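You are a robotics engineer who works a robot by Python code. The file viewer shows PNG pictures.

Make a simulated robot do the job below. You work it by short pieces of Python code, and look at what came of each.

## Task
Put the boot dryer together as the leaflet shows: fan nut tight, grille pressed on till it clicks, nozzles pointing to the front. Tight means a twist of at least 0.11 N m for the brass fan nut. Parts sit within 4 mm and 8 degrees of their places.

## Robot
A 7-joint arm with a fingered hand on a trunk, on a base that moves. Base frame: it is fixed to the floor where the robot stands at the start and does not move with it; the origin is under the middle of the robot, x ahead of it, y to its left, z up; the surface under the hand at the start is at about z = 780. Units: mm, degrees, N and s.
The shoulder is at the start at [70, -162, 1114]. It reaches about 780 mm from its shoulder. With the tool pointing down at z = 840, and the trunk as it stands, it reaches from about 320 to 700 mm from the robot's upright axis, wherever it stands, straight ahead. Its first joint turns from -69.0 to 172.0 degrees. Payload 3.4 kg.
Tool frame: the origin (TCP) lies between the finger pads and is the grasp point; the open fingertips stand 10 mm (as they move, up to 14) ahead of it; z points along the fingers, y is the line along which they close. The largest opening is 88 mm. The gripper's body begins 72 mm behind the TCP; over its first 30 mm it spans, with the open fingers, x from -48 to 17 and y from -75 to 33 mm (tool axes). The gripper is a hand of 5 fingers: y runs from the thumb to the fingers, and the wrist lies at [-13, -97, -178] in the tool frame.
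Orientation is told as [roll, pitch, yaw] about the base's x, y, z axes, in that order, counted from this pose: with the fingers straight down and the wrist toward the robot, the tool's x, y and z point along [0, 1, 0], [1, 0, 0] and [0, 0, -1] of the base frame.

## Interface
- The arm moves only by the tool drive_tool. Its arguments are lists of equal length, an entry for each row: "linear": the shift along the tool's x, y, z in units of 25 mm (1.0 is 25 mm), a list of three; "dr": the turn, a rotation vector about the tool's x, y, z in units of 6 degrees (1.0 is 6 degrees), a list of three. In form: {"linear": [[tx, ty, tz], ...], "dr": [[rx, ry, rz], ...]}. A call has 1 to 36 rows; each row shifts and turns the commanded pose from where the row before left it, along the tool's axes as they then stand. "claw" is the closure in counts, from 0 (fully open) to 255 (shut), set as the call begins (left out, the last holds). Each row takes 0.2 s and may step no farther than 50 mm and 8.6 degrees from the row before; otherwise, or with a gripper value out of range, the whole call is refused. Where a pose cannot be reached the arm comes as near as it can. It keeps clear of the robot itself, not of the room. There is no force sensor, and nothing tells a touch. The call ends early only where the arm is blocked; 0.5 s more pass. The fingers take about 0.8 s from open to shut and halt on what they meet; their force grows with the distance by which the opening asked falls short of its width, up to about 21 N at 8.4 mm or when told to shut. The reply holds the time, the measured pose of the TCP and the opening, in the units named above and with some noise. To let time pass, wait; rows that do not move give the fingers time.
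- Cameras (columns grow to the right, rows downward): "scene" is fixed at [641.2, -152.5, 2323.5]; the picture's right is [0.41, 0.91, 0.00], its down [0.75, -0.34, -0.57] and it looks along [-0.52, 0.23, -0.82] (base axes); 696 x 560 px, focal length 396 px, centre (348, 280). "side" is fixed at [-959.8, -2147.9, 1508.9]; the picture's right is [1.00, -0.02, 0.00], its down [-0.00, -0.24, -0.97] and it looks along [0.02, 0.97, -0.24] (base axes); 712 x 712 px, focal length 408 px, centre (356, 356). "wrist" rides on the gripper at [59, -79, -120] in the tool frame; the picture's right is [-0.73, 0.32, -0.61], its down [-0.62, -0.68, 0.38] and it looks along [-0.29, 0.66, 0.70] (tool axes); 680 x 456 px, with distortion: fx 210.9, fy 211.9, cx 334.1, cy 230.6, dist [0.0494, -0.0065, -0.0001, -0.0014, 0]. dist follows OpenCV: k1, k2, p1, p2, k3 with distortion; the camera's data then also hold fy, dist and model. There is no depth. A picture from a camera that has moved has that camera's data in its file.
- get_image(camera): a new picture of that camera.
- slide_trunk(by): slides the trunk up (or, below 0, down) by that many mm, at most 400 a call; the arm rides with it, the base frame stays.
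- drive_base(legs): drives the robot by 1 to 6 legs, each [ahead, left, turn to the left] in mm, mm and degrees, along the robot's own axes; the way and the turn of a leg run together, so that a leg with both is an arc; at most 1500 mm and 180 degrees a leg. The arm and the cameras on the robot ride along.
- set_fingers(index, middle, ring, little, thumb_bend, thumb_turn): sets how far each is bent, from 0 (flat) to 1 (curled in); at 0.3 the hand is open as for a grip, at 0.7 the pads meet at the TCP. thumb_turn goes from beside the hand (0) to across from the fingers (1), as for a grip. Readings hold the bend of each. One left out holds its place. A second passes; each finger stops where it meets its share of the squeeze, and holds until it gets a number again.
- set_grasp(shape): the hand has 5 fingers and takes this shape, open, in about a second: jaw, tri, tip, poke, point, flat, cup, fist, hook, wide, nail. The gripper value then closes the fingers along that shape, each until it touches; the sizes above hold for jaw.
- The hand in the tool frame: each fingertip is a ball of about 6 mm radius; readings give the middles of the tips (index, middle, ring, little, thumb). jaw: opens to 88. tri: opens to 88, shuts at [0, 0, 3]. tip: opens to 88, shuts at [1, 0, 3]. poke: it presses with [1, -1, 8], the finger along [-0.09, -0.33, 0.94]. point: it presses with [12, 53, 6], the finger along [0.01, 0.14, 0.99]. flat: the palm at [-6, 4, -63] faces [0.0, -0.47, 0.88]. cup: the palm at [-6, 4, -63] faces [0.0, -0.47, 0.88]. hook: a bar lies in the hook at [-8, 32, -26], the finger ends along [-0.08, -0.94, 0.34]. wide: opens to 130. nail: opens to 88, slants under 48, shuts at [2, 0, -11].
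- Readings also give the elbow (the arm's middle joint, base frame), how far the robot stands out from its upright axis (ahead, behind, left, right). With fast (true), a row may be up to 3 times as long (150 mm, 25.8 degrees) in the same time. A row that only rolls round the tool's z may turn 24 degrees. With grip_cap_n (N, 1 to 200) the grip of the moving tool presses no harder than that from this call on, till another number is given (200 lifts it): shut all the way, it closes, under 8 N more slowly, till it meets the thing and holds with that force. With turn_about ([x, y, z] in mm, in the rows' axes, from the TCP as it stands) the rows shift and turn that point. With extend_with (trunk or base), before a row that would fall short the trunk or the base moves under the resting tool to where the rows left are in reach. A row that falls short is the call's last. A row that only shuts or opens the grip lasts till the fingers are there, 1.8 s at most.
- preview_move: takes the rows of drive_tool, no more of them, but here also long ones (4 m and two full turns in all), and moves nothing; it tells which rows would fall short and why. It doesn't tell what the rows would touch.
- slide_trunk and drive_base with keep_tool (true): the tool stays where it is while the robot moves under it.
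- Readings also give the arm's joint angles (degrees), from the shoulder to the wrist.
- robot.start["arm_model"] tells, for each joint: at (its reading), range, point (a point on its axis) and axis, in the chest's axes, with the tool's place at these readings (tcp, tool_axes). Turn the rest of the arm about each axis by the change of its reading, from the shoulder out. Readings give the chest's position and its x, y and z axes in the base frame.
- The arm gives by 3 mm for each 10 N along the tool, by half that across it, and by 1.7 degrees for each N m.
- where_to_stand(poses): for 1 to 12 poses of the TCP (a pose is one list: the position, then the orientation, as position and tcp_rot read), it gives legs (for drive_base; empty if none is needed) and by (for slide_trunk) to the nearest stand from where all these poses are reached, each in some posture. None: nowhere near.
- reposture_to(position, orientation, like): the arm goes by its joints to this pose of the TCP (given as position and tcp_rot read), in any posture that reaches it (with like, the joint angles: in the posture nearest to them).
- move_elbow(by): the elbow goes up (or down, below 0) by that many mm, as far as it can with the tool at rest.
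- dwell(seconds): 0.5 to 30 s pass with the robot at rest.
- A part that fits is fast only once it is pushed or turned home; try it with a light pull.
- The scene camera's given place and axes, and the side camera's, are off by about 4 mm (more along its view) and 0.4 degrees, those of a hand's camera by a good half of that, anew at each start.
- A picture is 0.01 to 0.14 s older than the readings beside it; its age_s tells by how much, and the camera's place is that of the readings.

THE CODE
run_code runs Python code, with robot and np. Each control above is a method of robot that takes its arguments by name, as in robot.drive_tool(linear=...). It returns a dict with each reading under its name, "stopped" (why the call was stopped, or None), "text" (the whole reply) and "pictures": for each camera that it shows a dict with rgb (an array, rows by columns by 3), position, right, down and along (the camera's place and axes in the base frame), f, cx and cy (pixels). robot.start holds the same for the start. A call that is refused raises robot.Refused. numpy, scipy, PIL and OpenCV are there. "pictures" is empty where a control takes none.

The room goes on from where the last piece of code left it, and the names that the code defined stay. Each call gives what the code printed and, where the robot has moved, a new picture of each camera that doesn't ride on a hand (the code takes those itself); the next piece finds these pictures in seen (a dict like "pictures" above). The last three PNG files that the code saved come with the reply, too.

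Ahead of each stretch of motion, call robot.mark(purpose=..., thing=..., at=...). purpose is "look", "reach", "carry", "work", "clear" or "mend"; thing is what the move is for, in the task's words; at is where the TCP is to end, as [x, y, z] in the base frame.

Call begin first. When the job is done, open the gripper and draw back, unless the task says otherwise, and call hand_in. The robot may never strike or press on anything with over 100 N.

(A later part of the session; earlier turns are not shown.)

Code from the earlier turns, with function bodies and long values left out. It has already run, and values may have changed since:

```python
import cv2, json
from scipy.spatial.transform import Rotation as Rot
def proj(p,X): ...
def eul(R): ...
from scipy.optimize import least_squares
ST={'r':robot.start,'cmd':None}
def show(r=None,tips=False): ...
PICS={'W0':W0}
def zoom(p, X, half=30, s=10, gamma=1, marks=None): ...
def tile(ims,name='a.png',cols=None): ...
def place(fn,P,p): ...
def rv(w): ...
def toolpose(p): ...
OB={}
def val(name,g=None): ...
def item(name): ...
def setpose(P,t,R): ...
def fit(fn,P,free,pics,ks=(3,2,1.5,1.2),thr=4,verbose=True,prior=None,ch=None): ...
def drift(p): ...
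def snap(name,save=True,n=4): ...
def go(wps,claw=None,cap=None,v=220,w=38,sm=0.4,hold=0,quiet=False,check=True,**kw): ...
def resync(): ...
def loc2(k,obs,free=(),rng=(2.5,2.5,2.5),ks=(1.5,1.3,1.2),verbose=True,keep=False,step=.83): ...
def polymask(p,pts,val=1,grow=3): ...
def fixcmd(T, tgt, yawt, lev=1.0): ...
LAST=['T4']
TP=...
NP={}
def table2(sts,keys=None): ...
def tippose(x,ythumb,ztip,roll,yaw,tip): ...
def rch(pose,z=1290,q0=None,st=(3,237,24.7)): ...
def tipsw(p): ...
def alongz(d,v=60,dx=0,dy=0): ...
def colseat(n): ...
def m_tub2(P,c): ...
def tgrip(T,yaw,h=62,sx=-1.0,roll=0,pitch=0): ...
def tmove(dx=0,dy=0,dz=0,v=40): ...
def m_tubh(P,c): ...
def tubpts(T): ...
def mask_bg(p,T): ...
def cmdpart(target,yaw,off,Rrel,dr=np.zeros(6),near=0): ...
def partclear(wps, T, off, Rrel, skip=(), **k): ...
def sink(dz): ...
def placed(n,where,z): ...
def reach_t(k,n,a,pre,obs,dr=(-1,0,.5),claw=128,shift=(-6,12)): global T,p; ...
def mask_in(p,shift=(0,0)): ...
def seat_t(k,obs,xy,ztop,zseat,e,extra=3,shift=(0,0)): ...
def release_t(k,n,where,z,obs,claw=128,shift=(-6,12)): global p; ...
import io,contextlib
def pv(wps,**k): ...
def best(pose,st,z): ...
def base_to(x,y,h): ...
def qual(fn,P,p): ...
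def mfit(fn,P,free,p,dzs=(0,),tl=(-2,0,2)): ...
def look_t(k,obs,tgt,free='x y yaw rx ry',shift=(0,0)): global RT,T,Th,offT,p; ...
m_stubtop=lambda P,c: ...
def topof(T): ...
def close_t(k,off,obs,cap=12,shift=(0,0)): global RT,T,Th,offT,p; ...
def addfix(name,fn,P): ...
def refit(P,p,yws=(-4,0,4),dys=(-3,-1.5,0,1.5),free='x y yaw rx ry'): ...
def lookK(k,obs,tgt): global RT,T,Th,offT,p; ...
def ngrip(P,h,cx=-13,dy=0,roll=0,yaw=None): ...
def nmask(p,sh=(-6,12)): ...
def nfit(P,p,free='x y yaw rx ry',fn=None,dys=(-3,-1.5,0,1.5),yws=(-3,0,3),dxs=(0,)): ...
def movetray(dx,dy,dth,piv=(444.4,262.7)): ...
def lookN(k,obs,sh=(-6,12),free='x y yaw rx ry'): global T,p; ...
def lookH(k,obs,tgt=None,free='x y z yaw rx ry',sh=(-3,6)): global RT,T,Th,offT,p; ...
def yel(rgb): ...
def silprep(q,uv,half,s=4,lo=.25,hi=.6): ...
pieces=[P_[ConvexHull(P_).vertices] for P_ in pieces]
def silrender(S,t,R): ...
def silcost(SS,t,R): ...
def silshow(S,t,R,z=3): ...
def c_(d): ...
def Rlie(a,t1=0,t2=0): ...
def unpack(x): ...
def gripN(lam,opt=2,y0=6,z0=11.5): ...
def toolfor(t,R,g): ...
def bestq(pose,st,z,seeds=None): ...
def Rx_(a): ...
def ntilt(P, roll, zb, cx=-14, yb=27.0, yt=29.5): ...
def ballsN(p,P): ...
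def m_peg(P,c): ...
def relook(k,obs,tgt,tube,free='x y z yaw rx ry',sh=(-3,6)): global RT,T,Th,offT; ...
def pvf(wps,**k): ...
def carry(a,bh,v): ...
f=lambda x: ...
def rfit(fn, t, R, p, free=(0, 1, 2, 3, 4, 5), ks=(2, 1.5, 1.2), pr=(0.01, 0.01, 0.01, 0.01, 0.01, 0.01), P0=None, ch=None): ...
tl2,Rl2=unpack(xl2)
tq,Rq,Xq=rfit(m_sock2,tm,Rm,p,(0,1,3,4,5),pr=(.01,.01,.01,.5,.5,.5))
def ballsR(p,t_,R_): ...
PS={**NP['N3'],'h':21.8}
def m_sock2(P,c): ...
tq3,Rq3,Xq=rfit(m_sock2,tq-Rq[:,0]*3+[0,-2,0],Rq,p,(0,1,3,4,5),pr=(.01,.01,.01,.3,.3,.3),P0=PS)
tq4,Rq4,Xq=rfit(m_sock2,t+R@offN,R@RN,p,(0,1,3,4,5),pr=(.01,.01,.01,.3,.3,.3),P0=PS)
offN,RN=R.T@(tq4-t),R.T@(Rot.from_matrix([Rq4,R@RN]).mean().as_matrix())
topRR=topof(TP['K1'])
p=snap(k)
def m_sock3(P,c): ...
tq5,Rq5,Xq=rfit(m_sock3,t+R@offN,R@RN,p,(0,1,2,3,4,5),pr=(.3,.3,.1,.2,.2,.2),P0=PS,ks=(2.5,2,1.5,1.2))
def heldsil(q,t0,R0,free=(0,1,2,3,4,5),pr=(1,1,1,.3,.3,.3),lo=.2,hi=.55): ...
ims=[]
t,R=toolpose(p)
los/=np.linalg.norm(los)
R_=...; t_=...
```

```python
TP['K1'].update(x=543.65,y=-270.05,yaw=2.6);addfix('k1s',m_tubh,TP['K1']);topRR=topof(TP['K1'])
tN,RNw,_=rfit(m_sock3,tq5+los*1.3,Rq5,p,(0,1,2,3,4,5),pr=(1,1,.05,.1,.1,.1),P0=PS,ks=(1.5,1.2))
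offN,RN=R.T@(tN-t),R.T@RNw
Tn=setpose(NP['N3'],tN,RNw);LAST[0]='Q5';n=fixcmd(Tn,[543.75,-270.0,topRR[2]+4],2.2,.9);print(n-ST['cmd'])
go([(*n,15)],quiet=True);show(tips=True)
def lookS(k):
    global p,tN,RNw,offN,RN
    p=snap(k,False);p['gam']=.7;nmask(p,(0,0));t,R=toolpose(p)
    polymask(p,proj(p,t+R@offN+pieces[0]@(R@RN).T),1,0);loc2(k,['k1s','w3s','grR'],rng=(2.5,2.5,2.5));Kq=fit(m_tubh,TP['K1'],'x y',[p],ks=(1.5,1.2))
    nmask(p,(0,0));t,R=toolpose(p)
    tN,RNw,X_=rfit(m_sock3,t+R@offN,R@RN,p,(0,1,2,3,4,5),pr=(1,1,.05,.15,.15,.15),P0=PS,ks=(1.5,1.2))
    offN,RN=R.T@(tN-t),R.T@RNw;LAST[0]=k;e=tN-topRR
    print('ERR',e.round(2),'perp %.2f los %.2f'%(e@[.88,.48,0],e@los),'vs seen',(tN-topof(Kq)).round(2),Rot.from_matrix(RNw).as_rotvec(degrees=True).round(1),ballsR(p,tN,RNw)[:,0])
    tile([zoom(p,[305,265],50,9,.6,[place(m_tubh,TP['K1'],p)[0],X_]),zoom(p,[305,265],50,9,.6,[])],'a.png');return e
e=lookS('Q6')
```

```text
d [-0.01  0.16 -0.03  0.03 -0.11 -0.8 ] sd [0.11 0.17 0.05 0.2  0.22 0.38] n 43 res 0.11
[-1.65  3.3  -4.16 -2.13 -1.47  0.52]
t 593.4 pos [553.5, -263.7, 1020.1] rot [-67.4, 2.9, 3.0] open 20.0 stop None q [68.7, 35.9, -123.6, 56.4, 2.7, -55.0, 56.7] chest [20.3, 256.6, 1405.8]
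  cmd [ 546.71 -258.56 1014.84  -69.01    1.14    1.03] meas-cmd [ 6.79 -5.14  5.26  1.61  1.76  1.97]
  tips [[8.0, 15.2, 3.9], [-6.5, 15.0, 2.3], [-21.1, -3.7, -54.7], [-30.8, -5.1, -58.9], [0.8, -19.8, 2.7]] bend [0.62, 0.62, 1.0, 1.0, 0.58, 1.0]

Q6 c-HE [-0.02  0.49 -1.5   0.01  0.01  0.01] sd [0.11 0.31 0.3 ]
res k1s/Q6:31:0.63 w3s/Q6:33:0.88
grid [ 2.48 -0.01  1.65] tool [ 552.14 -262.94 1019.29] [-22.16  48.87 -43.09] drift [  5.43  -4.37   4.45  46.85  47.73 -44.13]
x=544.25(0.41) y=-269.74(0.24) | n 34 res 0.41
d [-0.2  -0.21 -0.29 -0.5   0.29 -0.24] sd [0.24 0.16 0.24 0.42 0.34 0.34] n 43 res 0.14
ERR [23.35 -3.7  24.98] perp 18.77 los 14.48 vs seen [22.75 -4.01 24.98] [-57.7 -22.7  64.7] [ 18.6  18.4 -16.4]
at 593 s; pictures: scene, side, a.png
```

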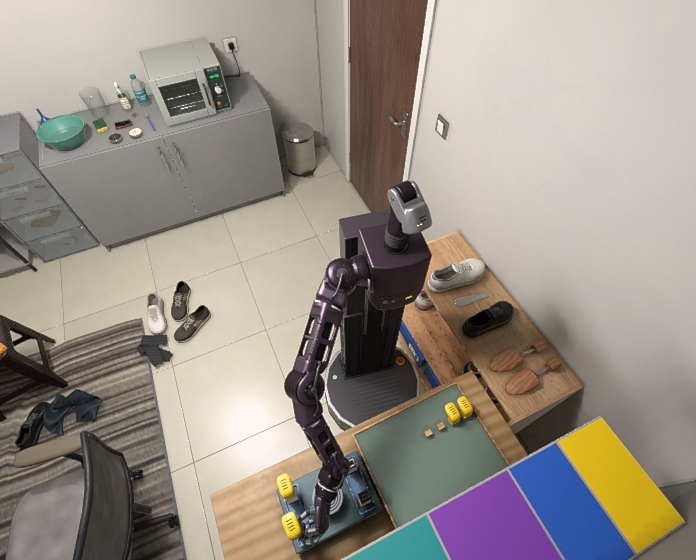

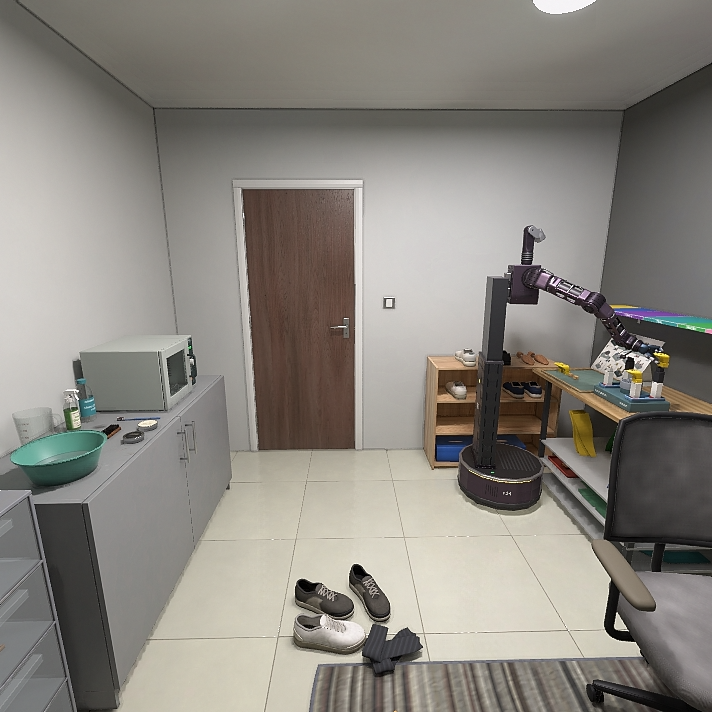

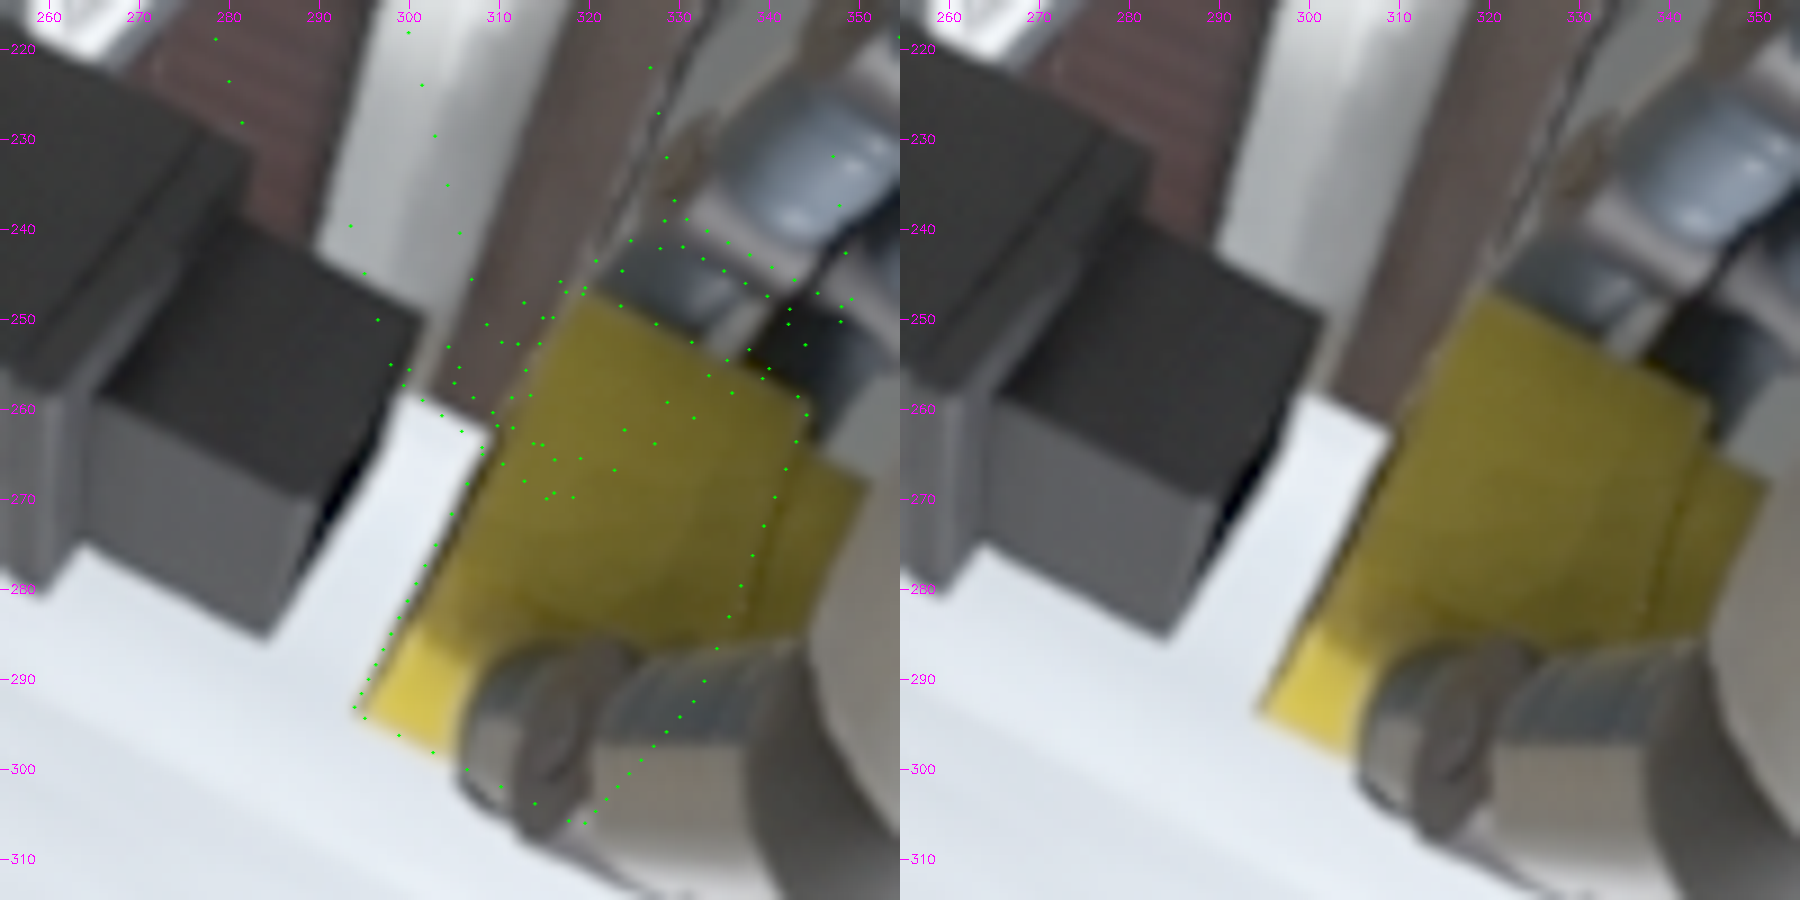

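```python
R0=np.array([[0,1,0],[1,0,0],[0,0,-1.]])
import types,dis
used={}
for nm,f_ in list(globals().items()):
    if isinstance(f_,types.FunctionType) and f_.__globals__ is globals():
        def gl(co):
            s_={i.argval for i in dis.get_instructions(co) if i.opname=='LOAD_GLOBAL'}
            for c_ in co.co_consts:
                if isinstance(c_,types.CodeType): s_|=gl(c_)
            return s_
        for v in gl(f_.__code__):
            if v in globals() and not callable(globals()[v]) and not isinstance(globals()[v],types.ModuleType): used.setdefault(v,[]).append(nm)
print({k_:v[:4] for k_,v in used.items()})
```

```text
{'robot': ['grab', 'prev', 'go', 'grip'], 'R0': ['Rof', 'eul'], 'AM': ['fk'], 'AP': ['fk'], 'AQ': ['fk', 'ik'], 'AA': ['fk'], 'AR': ['ik', 'reach', 'rch', 'best'], 'ST': ['upd', 'meas', 'show', 'sync'], 'PICS': ['snap', 'ba', 'full', 'cost'], 'HANDPOLY': ['handmask'], 'CH': ['search', 'escore'], 'HR': ['nominal', 'campose'], 'HT': ['nominal', 'campose'], 'HE': ['setc', 'toolpose', 'ba', 'cost'], 'G': ['addob', 'val', 'ba', 'dryer'], 'OB': ['addob', 'val', 'item', 'ba'], 'SIG': ['ba', 'cost'], 'PRI': ['ba'], 'TIPS': ['ba'], 'AX': ['nutpose', 'holez', 'phase', 'nutfit'], 'roll': ['stroke'], 'PRE': ['stroke'], 'KEY': ['cmd_exact'], 'NH': ['after'], 'DRY': ['after', 'dryer'], 'Sq': ['f'], 'Ss': ['f'], 'Sw': ['f'], 'NR': ['dryer2', 'gcheck'], 'GR': ['gcheck'], 'offG': ['gcheck'], 'RG': ['gcheck'], 'QS': ['reach', 'rch'], 'POS': ['table'], 'LAST': ['fixcmd', 'tcheck', 'ccheck', 'look_t'], 'Th': ['tcheck', 'look_t', 'lookK', 'lookH'], 'offT': ['tcheck', 'look_t', 'close_t', 'lookK'], 'RT': ['tcheck', 'look_t', 'lookK', 'lookH'], 'STUB': ['stubxy', 'clear'], 'Ch': ['ccheck'], 'RC': ['ccheck'], 'offC': ['ccheck'], 'zs': ['showocc'], 'NT': ['sd_noz',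 'lookH', 'relook'], 'TP': ['clear', 'placed', 'reach_t', 'release_t'], 'WD': ['clear', 'movetray'], 'NP': ['clear', 'movetray', 'c_', 'rfit'], 'c': ['P3'], 'ty': ['P3'], 'P2': ['table2'], 'T': ['look_t', 'reach_t', 'close_t', 'seat_t'], 'p': ['look_t', 'reach_t', 'close_t', 'seat_t'], 'THUMB': ['_mi'], 'THING': ['seat_t', 'release_t'], 'SEEDS': ['best', 'bestq'], 'NP0': ['movetray'], 'WD0': ['movetray'], 'pieces': ['silrender', 'unpack', 'lookS'], 'S4': ['c_'], 'offN': ['lookS'], 'RN': ['lookS'], 'RNw': ['lookS'], 'los': ['lookS'], 'topRR': ['lookS'], 'PS': ['lookS'], 'tN': ['lookS']}
at 593 s; pictures: none, as the robot has not moved
```

```python
resync()
# in-hand pose from the picture before the mistake
q=PICS['Q5'];t,R=toolpose(q);print(t,eul(R))
p=q;tN,RNw,_=rfit(m_sock3,tq5+los*1.3,Rq5,p,(0,1,2,3,4,5),pr=(1,1,.05,.1,.1,.1),P0=PS,ks=(1.5,1.2));offN,RN=R.T@(tN-t),R.T@RNw
e=lookS('Q7')
```

```text
cmd [ 553.66 -263.64 1020.2   -67.73    2.87    2.98] meas [ 553.5 -263.7 1020.1  -67.4    2.9    3. ]
[ 548.4  -263.26 1018.33] [-67.06   2.48   0.62]
d [-0.01  0.16 -0.03  0.03 -0.11 -0.8 ] sd [0.11 0.17 0.05 0.2  0.22 0.38] n 43 res 0.11

Q7 c-HE [ 0.95 -0.45  1.23  0.07 -0.03  0.01] sd [0.08 0.1  0.13]
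res k1s/Q7:137:0.70 w3s/Q7:95:0.62 grR/Q7:19:0.89
grid [-0.01  0.82  1.65] tool [ 552.61 -264.54 1018.93] [-67.44   2.83   2.97] drift [-1.05 -0.91 -1.27  0.29 -0.05 -0.01]
x=543.68(0.26) y=-270.41(0.56) | n 139 res 0.71
d [-0.14  0.17 -0.09  0.05  0.46  0.24] sd [0.14 0.19 0.06 0.21 0.25 0.4 ] n 43 res 0.12
ERR [ 5.61 -4.    8.49] perp 3.01 los 6.21 vs seen [ 5.58 -3.64  8.49] [2.  2.5 4.2] [ 18.5  18.3 -16.5]
at 593 s; pictures: scene, side, a.png
```

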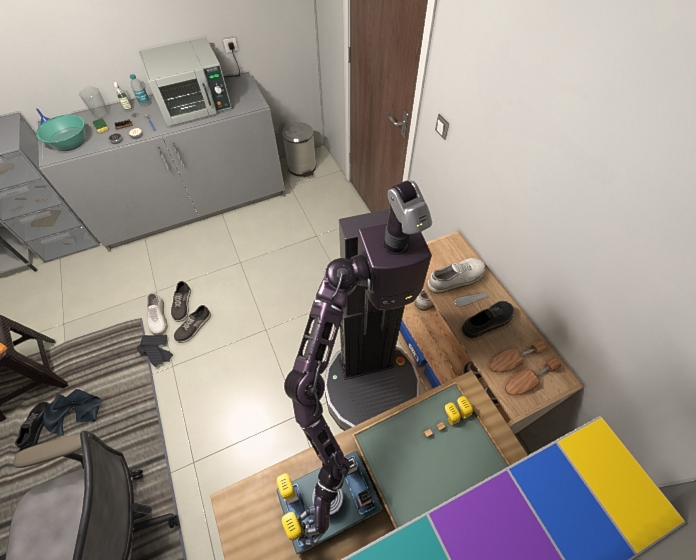

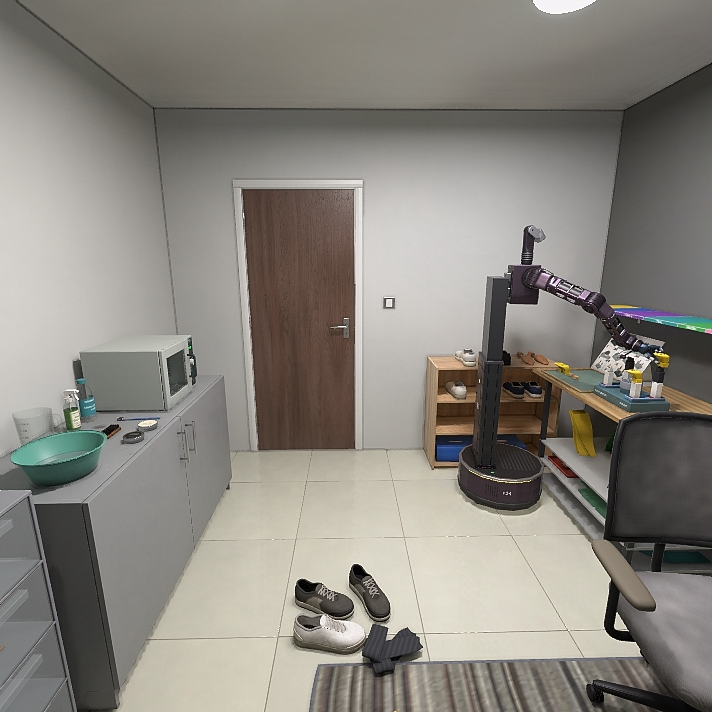

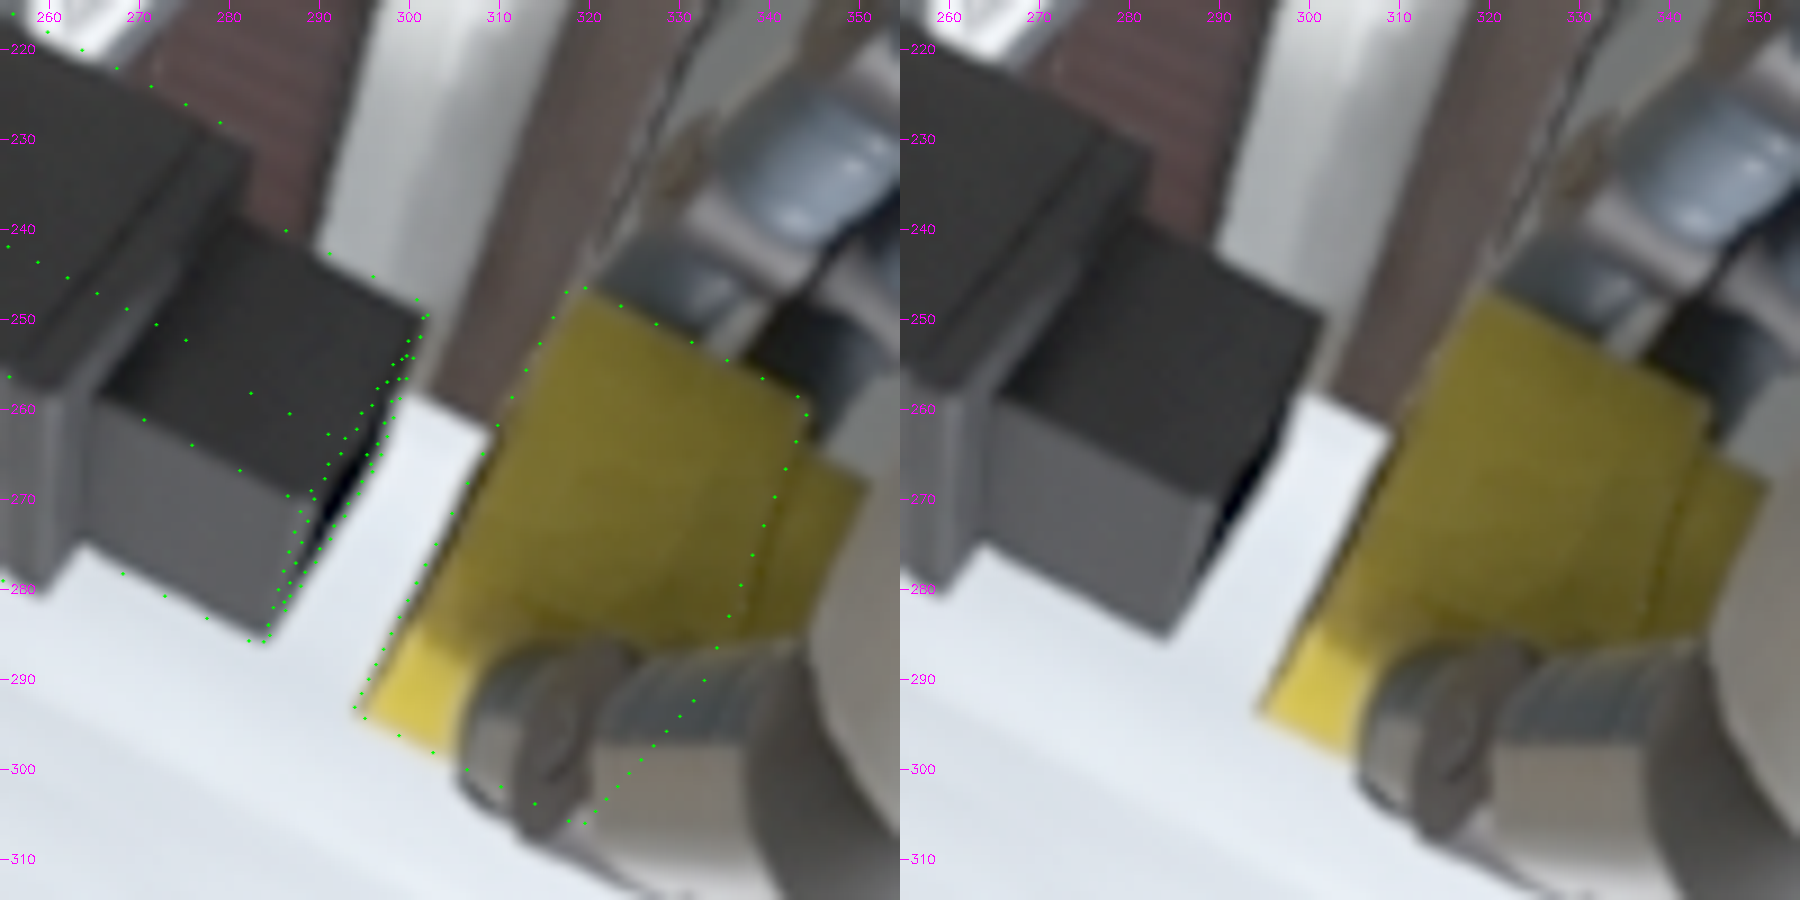

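```python
Tn=setpose(NP['N3'],tN,RNw);n=fixcmd(Tn,[543.7,-270.1,topRR[2]+4],2.2,.9);print(n-ST['cmd'])
go([(*n,20)],quiet=True);show(tips=True)
e=lookS('Q8')
```

```text
[-5.82  4.32 -4.66 -1.85 -2.2  -2.06]
t 594.9 pos [548.5, -258.7, 1016.0] rot [-69.3, 1.0, 1.1] open 19.3 stop None q [66.8, 34.5, -123.0, 55.7, 1.1, -59.4, 59.1] chest [20.3, 256.6, 1405.8]
  cmd [ 547.84 -259.32 1015.54  -69.59    0.68    0.92] meas-cmd [0.66 0.62 0.46 0.29 0.32 0.18]
  tips [[8.0, 15.2, 3.9], [-7.9, 16.2, 2.5], [-21.1, -3.7, -54.7], [-30.8, -5.1, -58.9], [0.2, -18.8, 1.7]] bend [0.61, 0.61, 1.0, 1.0, 0.58, 1.0]

Q8 c-HE [ 0.4  -0.3   2.38  0.07 -0.02  0.02] sd [0.07 0.1  0.14]
res k1s/Q8:136:0.55 w3s/Q8:97:0.56 grR/Q8:16:0.76
grid [-0.01  2.48  1.65] tool [ 547.45 -260.49 1014.63] [-69.37   0.88   1.08] drift [-0.38 -1.18 -0.91  0.22  0.2   0.16]
x=543.61(0.20) y=-270.06(0.41) | n 138 res 0.56
d [-0.09  0.21  0.45 -0.78  0.67 -0.4 ] sd [0.17 0.26 0.08 0.28 0.33 0.59] n 40 res 0.15
ERR [ 0.6  -0.14  4.83] perp 0.46 los 0.41 vs seen [ 0.64 -0.13  4.83] [-0.6  1.2  2. ] [ 18.5  19.3 -15.6]
at 595 s; pictures: scene, side, a.png
```

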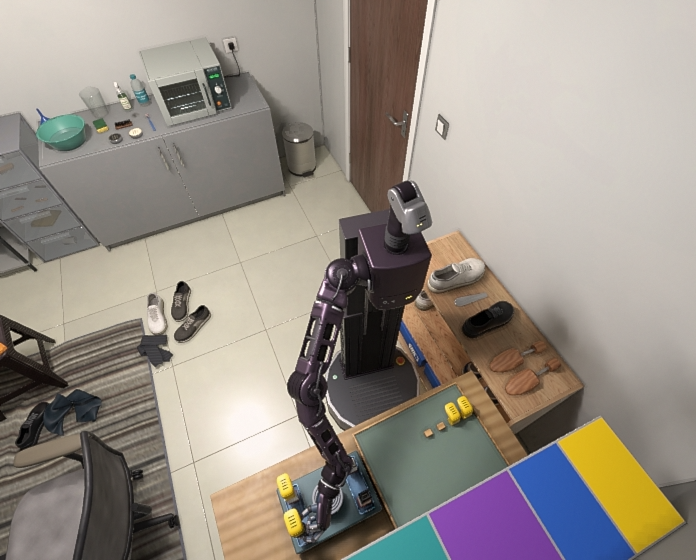

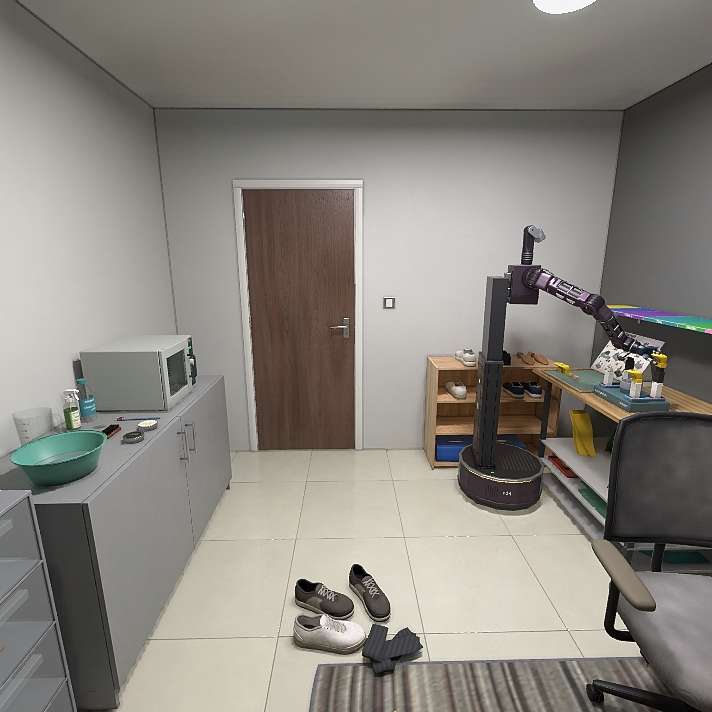

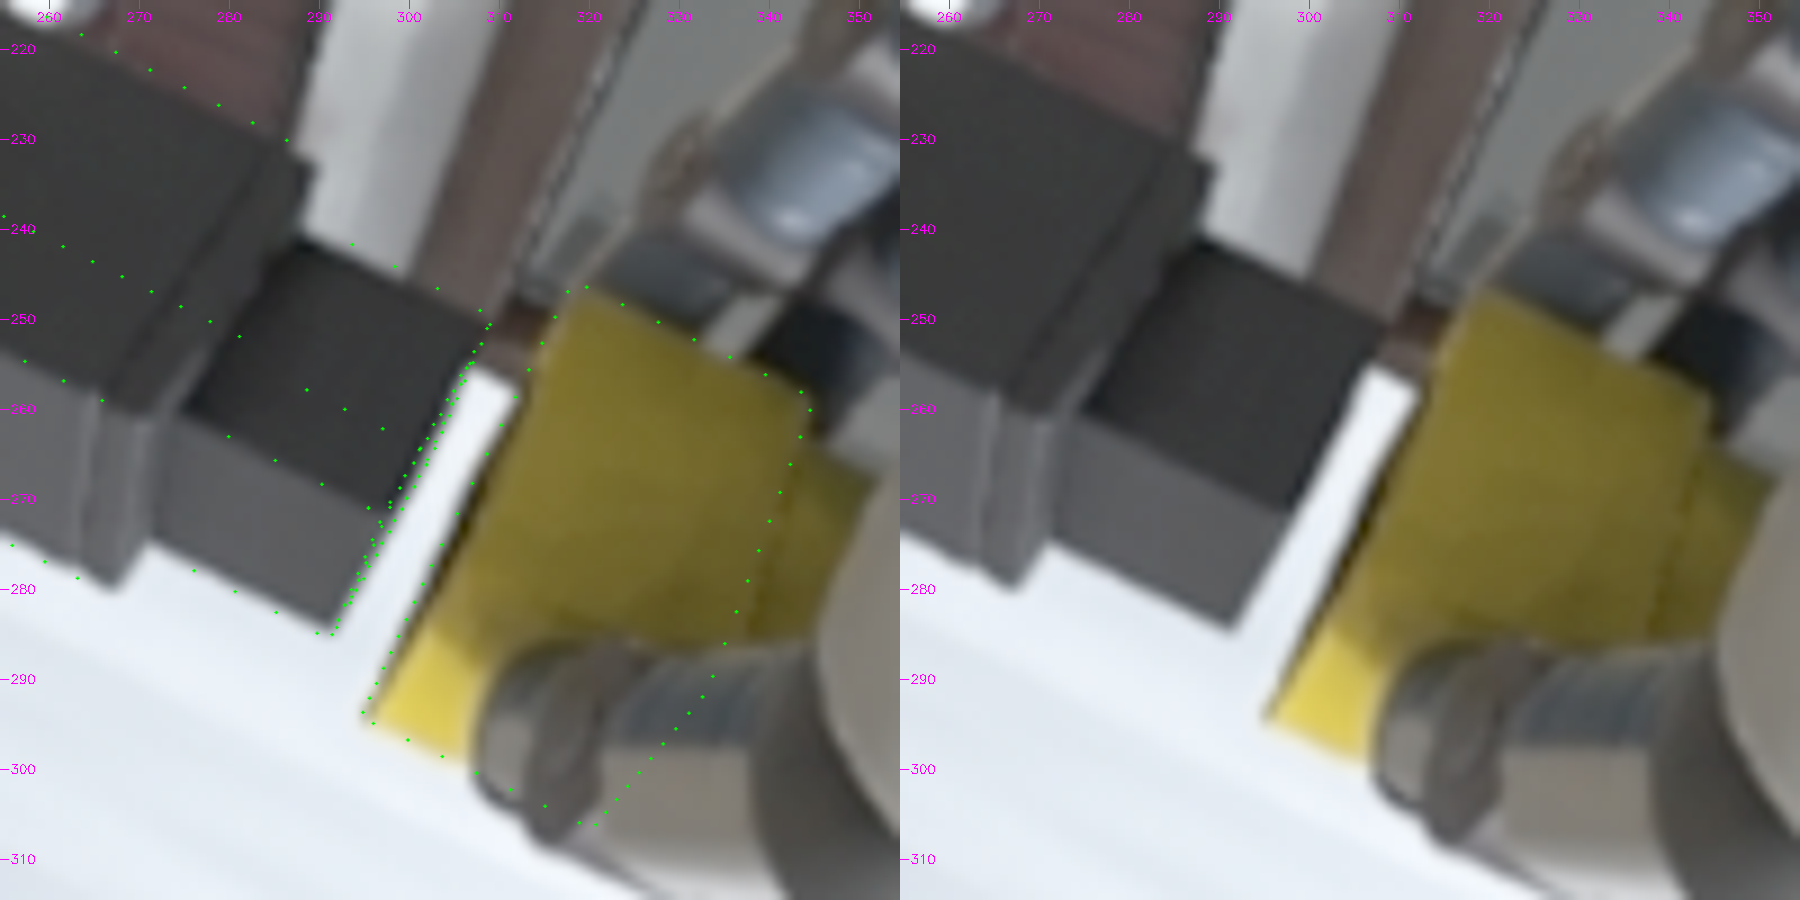

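```python
d0=drift(p)[2];sink(e[2]+4.5);show(tips=True)
e=lookS('Q9');print('drift z change',drift(p)[2]-d0)
```

```text
t 595.8 pos [547.1, -259.0, 1007.5] rot [-69.5, 0.4, 1.1] open 18.2 stop None q [65.3, 34.0, -121.5, 54.1, -0.2, -59.1, 59.4] chest [20.6, 256.7, 1401.4]
  cmd [ 547.84 -259.32 1006.2   -69.59    0.68    0.92] meas-cmd [-0.74  0.32  1.3   0.09 -0.28  0.18]
t 595.8 pos [547.1, -259.0, 1007.5] rot [-69.5, 0.4, 1.1] open 18.2 stop None q [65.3, 34.0, -121.5, 54.1, -0.2, -59.1, 59.4] chest [20.6, 256.7, 1401.4]
  cmd [ 547.84 -259.32 1006.2   -69.59    0.68    0.92] meas-cmd [-0.74  0.32  1.3   0.09 -0.28  0.18]
  tips [[8.0, 14.9, 4.2], [-8.3, 16.0, 4.3], [-21.1, -3.7, -54.7], [-30.8, -5.1, -58.9], [0.1, -20.4, 2.3]] bend [0.6, 0.61, 1.0, 1.0, 0.58, 1.0]

Q9 c-HE [ 0.44 -0.22 -0.21  0.14 -0.01  0.03] sd [0.14 0.12 0.22]
res k1s/Q9:83:0.62 w3s/Q9:95:0.61 grR/Q9:49:0.85
grid [-0.01 -0.01  0.82] tool [ 546.79 -258.75 1007.18] [-69.54   0.38   0.97] drift [-1.05  0.56  0.98  0.04 -0.3   0.05]
x=544.00(0.20) y=-270.88(0.38) | n 81 res 0.47
d [-0.34 -0.36  0.04  0.69  0.85 -0.88] sd [0.57 0.9  0.22 1.31 1.58 1.53] n 30 res 0.34
ERR [-0.29  1.21 -2.57] perp 0.32 los -1.20 vs seen [-0.64  2.03 -2.57] [-0.1  1.5  1. ] [ 18.3  19.1 -17.2]
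drift z change 1.8895881763839952
at 596 s; pictures: scene, side, a.png
```

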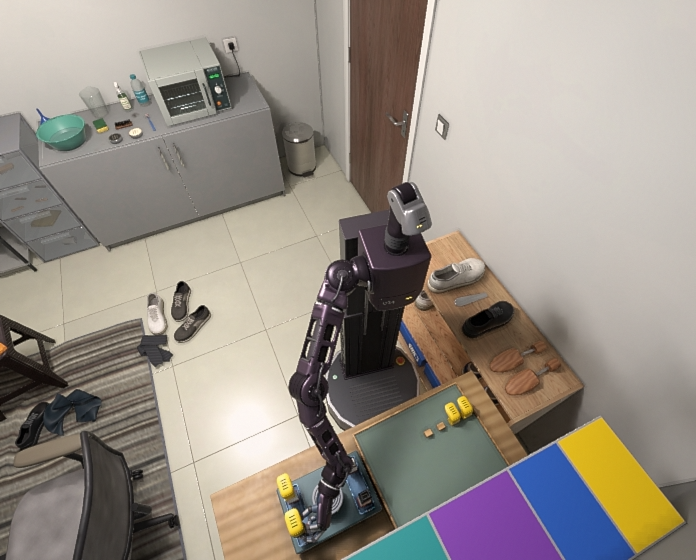

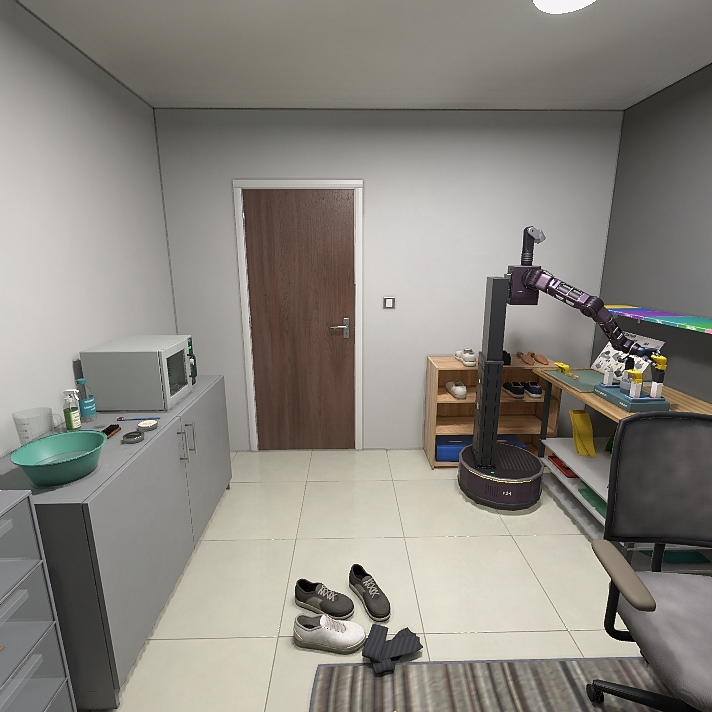

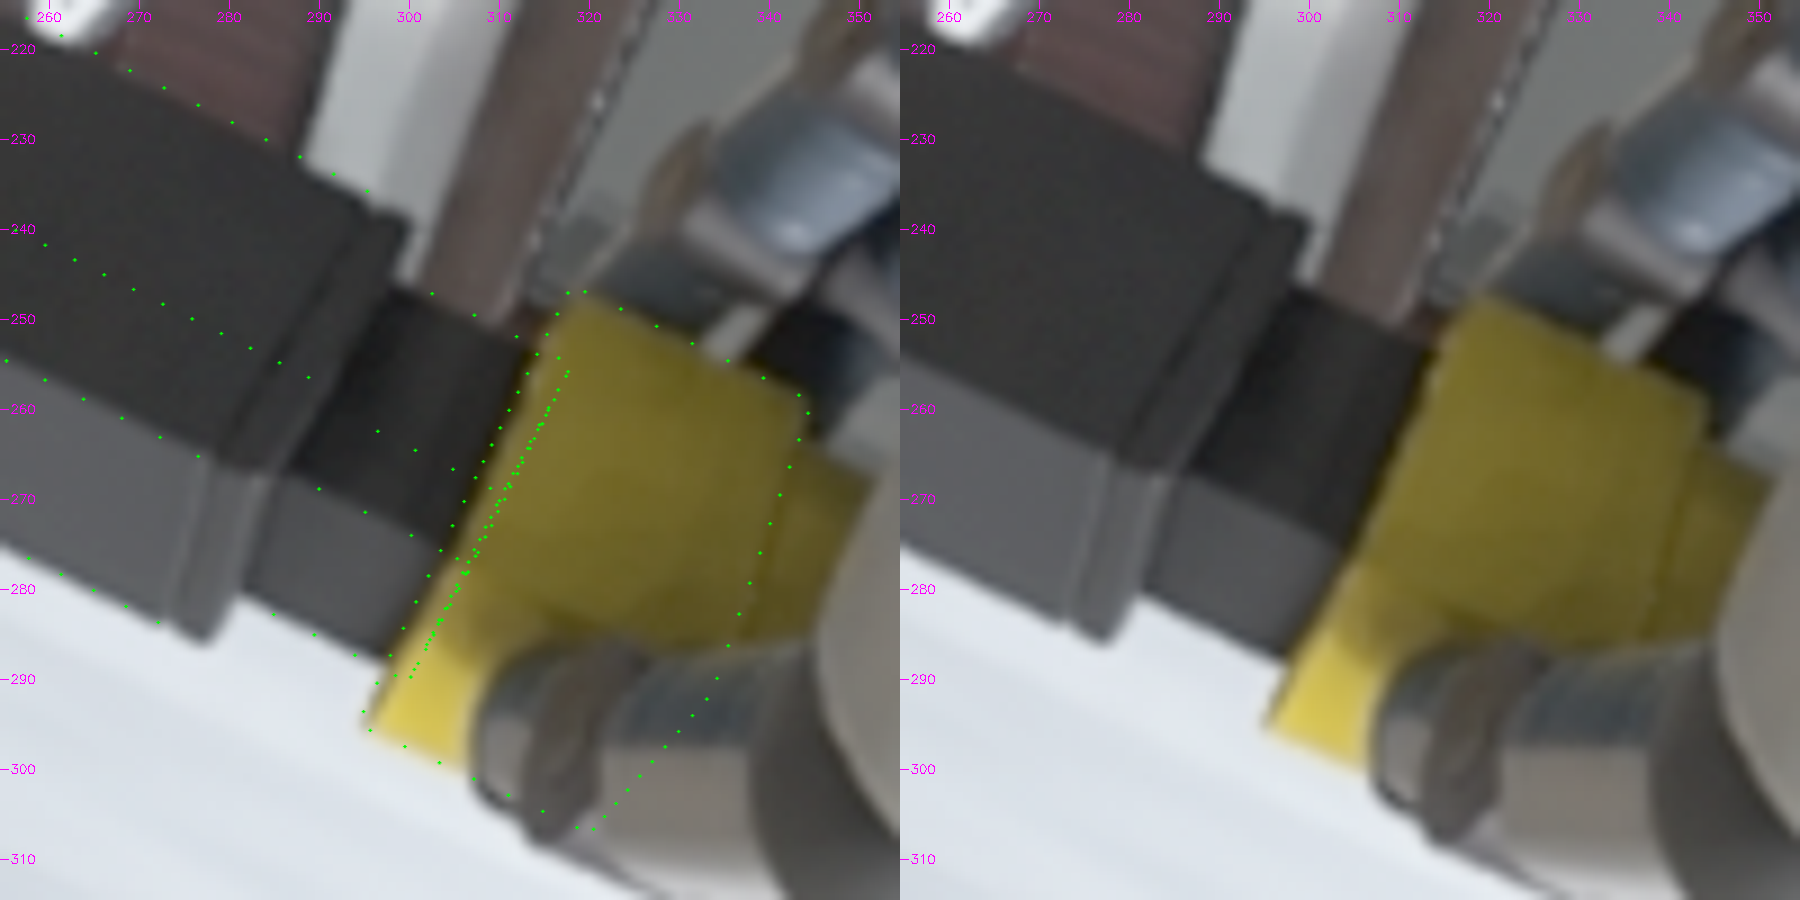

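```python
import inspect
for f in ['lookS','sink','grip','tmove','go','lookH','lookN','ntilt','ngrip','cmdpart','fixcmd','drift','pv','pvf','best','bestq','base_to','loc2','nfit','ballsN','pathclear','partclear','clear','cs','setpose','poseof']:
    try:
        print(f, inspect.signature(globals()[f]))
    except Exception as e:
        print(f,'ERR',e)
print(ST.keys())
print(ST['cmd'])
r=lookS('Q10')
print(drift())
```

```text
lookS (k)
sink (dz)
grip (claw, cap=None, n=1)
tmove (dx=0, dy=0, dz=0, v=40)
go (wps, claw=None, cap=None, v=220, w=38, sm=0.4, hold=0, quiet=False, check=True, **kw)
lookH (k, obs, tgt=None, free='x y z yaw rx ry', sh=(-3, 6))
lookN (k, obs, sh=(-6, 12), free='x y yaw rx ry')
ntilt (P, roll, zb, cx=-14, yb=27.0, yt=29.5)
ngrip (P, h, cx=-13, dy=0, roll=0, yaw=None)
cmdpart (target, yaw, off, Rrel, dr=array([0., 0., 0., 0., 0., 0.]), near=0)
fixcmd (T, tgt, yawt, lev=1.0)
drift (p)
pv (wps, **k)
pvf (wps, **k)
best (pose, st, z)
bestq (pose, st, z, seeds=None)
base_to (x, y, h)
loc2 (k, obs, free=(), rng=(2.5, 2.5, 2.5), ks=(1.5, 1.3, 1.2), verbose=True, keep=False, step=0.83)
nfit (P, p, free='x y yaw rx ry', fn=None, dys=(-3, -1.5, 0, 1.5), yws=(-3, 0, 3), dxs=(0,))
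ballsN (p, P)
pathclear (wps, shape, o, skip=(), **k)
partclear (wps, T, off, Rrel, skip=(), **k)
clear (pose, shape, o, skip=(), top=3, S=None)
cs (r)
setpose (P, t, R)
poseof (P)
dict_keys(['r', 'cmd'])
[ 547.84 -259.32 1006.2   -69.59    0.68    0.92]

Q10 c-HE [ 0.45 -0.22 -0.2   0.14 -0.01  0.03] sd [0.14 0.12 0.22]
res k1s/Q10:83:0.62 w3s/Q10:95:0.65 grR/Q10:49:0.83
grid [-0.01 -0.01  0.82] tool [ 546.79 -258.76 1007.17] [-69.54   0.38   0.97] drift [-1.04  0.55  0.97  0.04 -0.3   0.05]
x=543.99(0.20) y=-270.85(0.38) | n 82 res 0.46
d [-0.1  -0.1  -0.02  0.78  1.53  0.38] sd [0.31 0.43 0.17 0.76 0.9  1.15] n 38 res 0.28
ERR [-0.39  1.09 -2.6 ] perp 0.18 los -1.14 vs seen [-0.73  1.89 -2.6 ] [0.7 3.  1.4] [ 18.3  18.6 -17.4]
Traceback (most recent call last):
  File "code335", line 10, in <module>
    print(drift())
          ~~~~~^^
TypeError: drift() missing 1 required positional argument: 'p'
at 596 s; pictures: a.png
```

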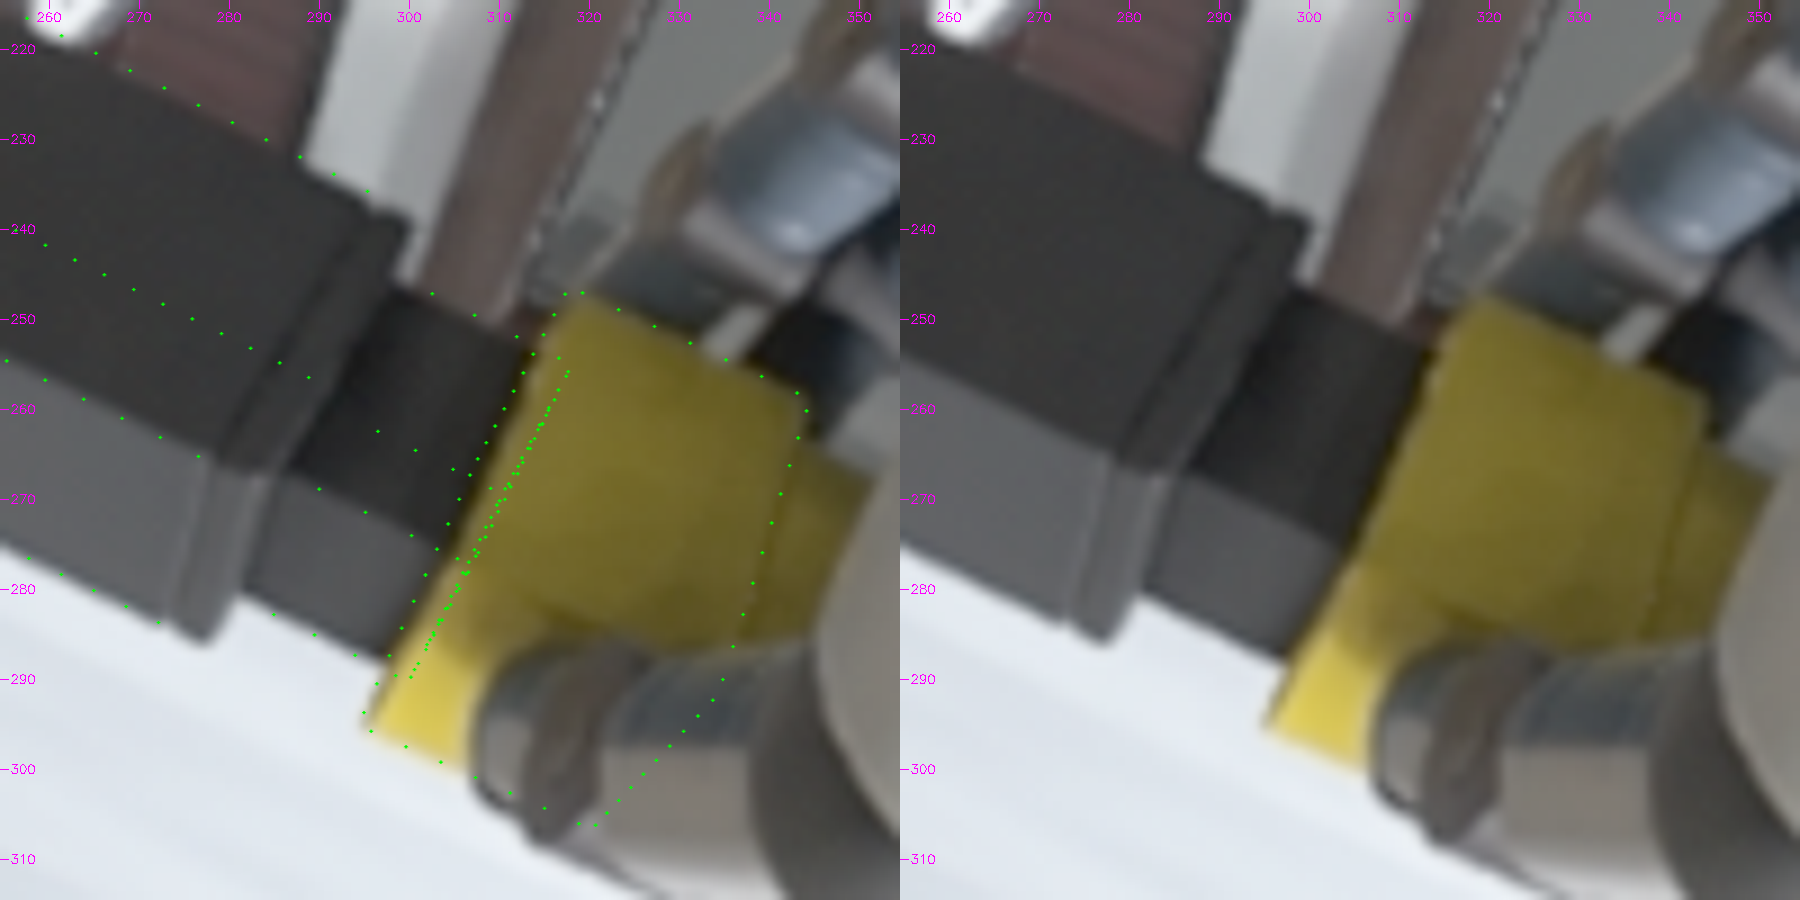

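```python
robot.mark(purpose='work',thing='nozzle',at=[547,-259,990])
sink(-0+5) if False else None
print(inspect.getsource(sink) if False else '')
import dis
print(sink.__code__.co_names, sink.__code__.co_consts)
```

```text
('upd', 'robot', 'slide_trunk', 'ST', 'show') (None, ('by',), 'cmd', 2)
at 596 s; pictures: none, as the robot has not moved
```

```python
import dis
dis.dis(sink)
```

```text
1           RESUME                   0

  2           LOAD_GLOBAL              1 (upd + NULL)
              LOAD_GLOBAL              2 (robot)
              LOAD_ATTR                5 (slide_trunk + NULL|self)
              LOAD_FAST                0 (dz)
              UNARY_NEGATIVE
              LOAD_CONST               1 (('by',))
              CALL_KW                  1
              CALL                     1
              POP_TOP
              LOAD_GLOBAL              6 (ST)
              LOAD_CONST               2 ('cmd')
              BINARY_SUBSCR
              LOAD_CONST               3 (2)
              COPY                     2
              COPY                     2
              BINARY_SUBSCR
              LOAD_FAST                0 (dz)
              BINARY_OP               23 (-=)
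              SWAP                     3
              SWAP                     2
              STORE_SUBSCR
              LOAD_GLOBAL              9 (show + NULL)
              CALL                     0
              POP_TOP
              RETURN_CONST             0 (None)
at 596 s; pictures: none, as the robot has not moved
```

```python
robot.mark(purpose='work',thing='nozzle',at=[547,-259,990])
sink(5)
r=lookS('Q11')
```

```text
t 596.5 pos [547.0, -259.2, 1000.9] rot [-69.4, 0.5, 1.1] open 18.2 stop None q [65.7, 33.9, -122.3, 54.1, 0.3, -59.1, 59.7] chest [20.4, 255.7, 1395.6]
  cmd [ 547.84 -259.32 1001.2   -69.59    0.68    0.92] meas-cmd [-0.84  0.12 -0.3   0.19 -0.18  0.18]

Q11 c-HE [-0.25 -0.76 -0.53  0.22  0.03  0.07] sd [0.13 0.12 0.22]
res k1s/Q11:68:0.36 w3s/Q11:93:0.85 grR/Q11:62:0.39
grid [ 0.82 -0.84 -0.84] tool [ 546.92 -258.84 1002.27] [-69.37   0.42   0.91] drift [-0.92  0.48  1.06  0.21 -0.26 -0.01]
x=544.36(0.49) y=-270.71(0.80) | n 83 res 0.92
d [ 0.05 -0.   -0.02  0.53  0.37 -0.21] sd [0.17 0.24 0.1  0.41 0.44 0.66] n 37 res 0.17
ERR [-0.24  1.06 -7.55] perp 0.30 los -1.04 vs seen [-0.94  1.72 -7.55] [1.4 3.5 1.1] [ 18.2  18.4 -17.5]
at 597 s; pictures: scene, side, a.png
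```

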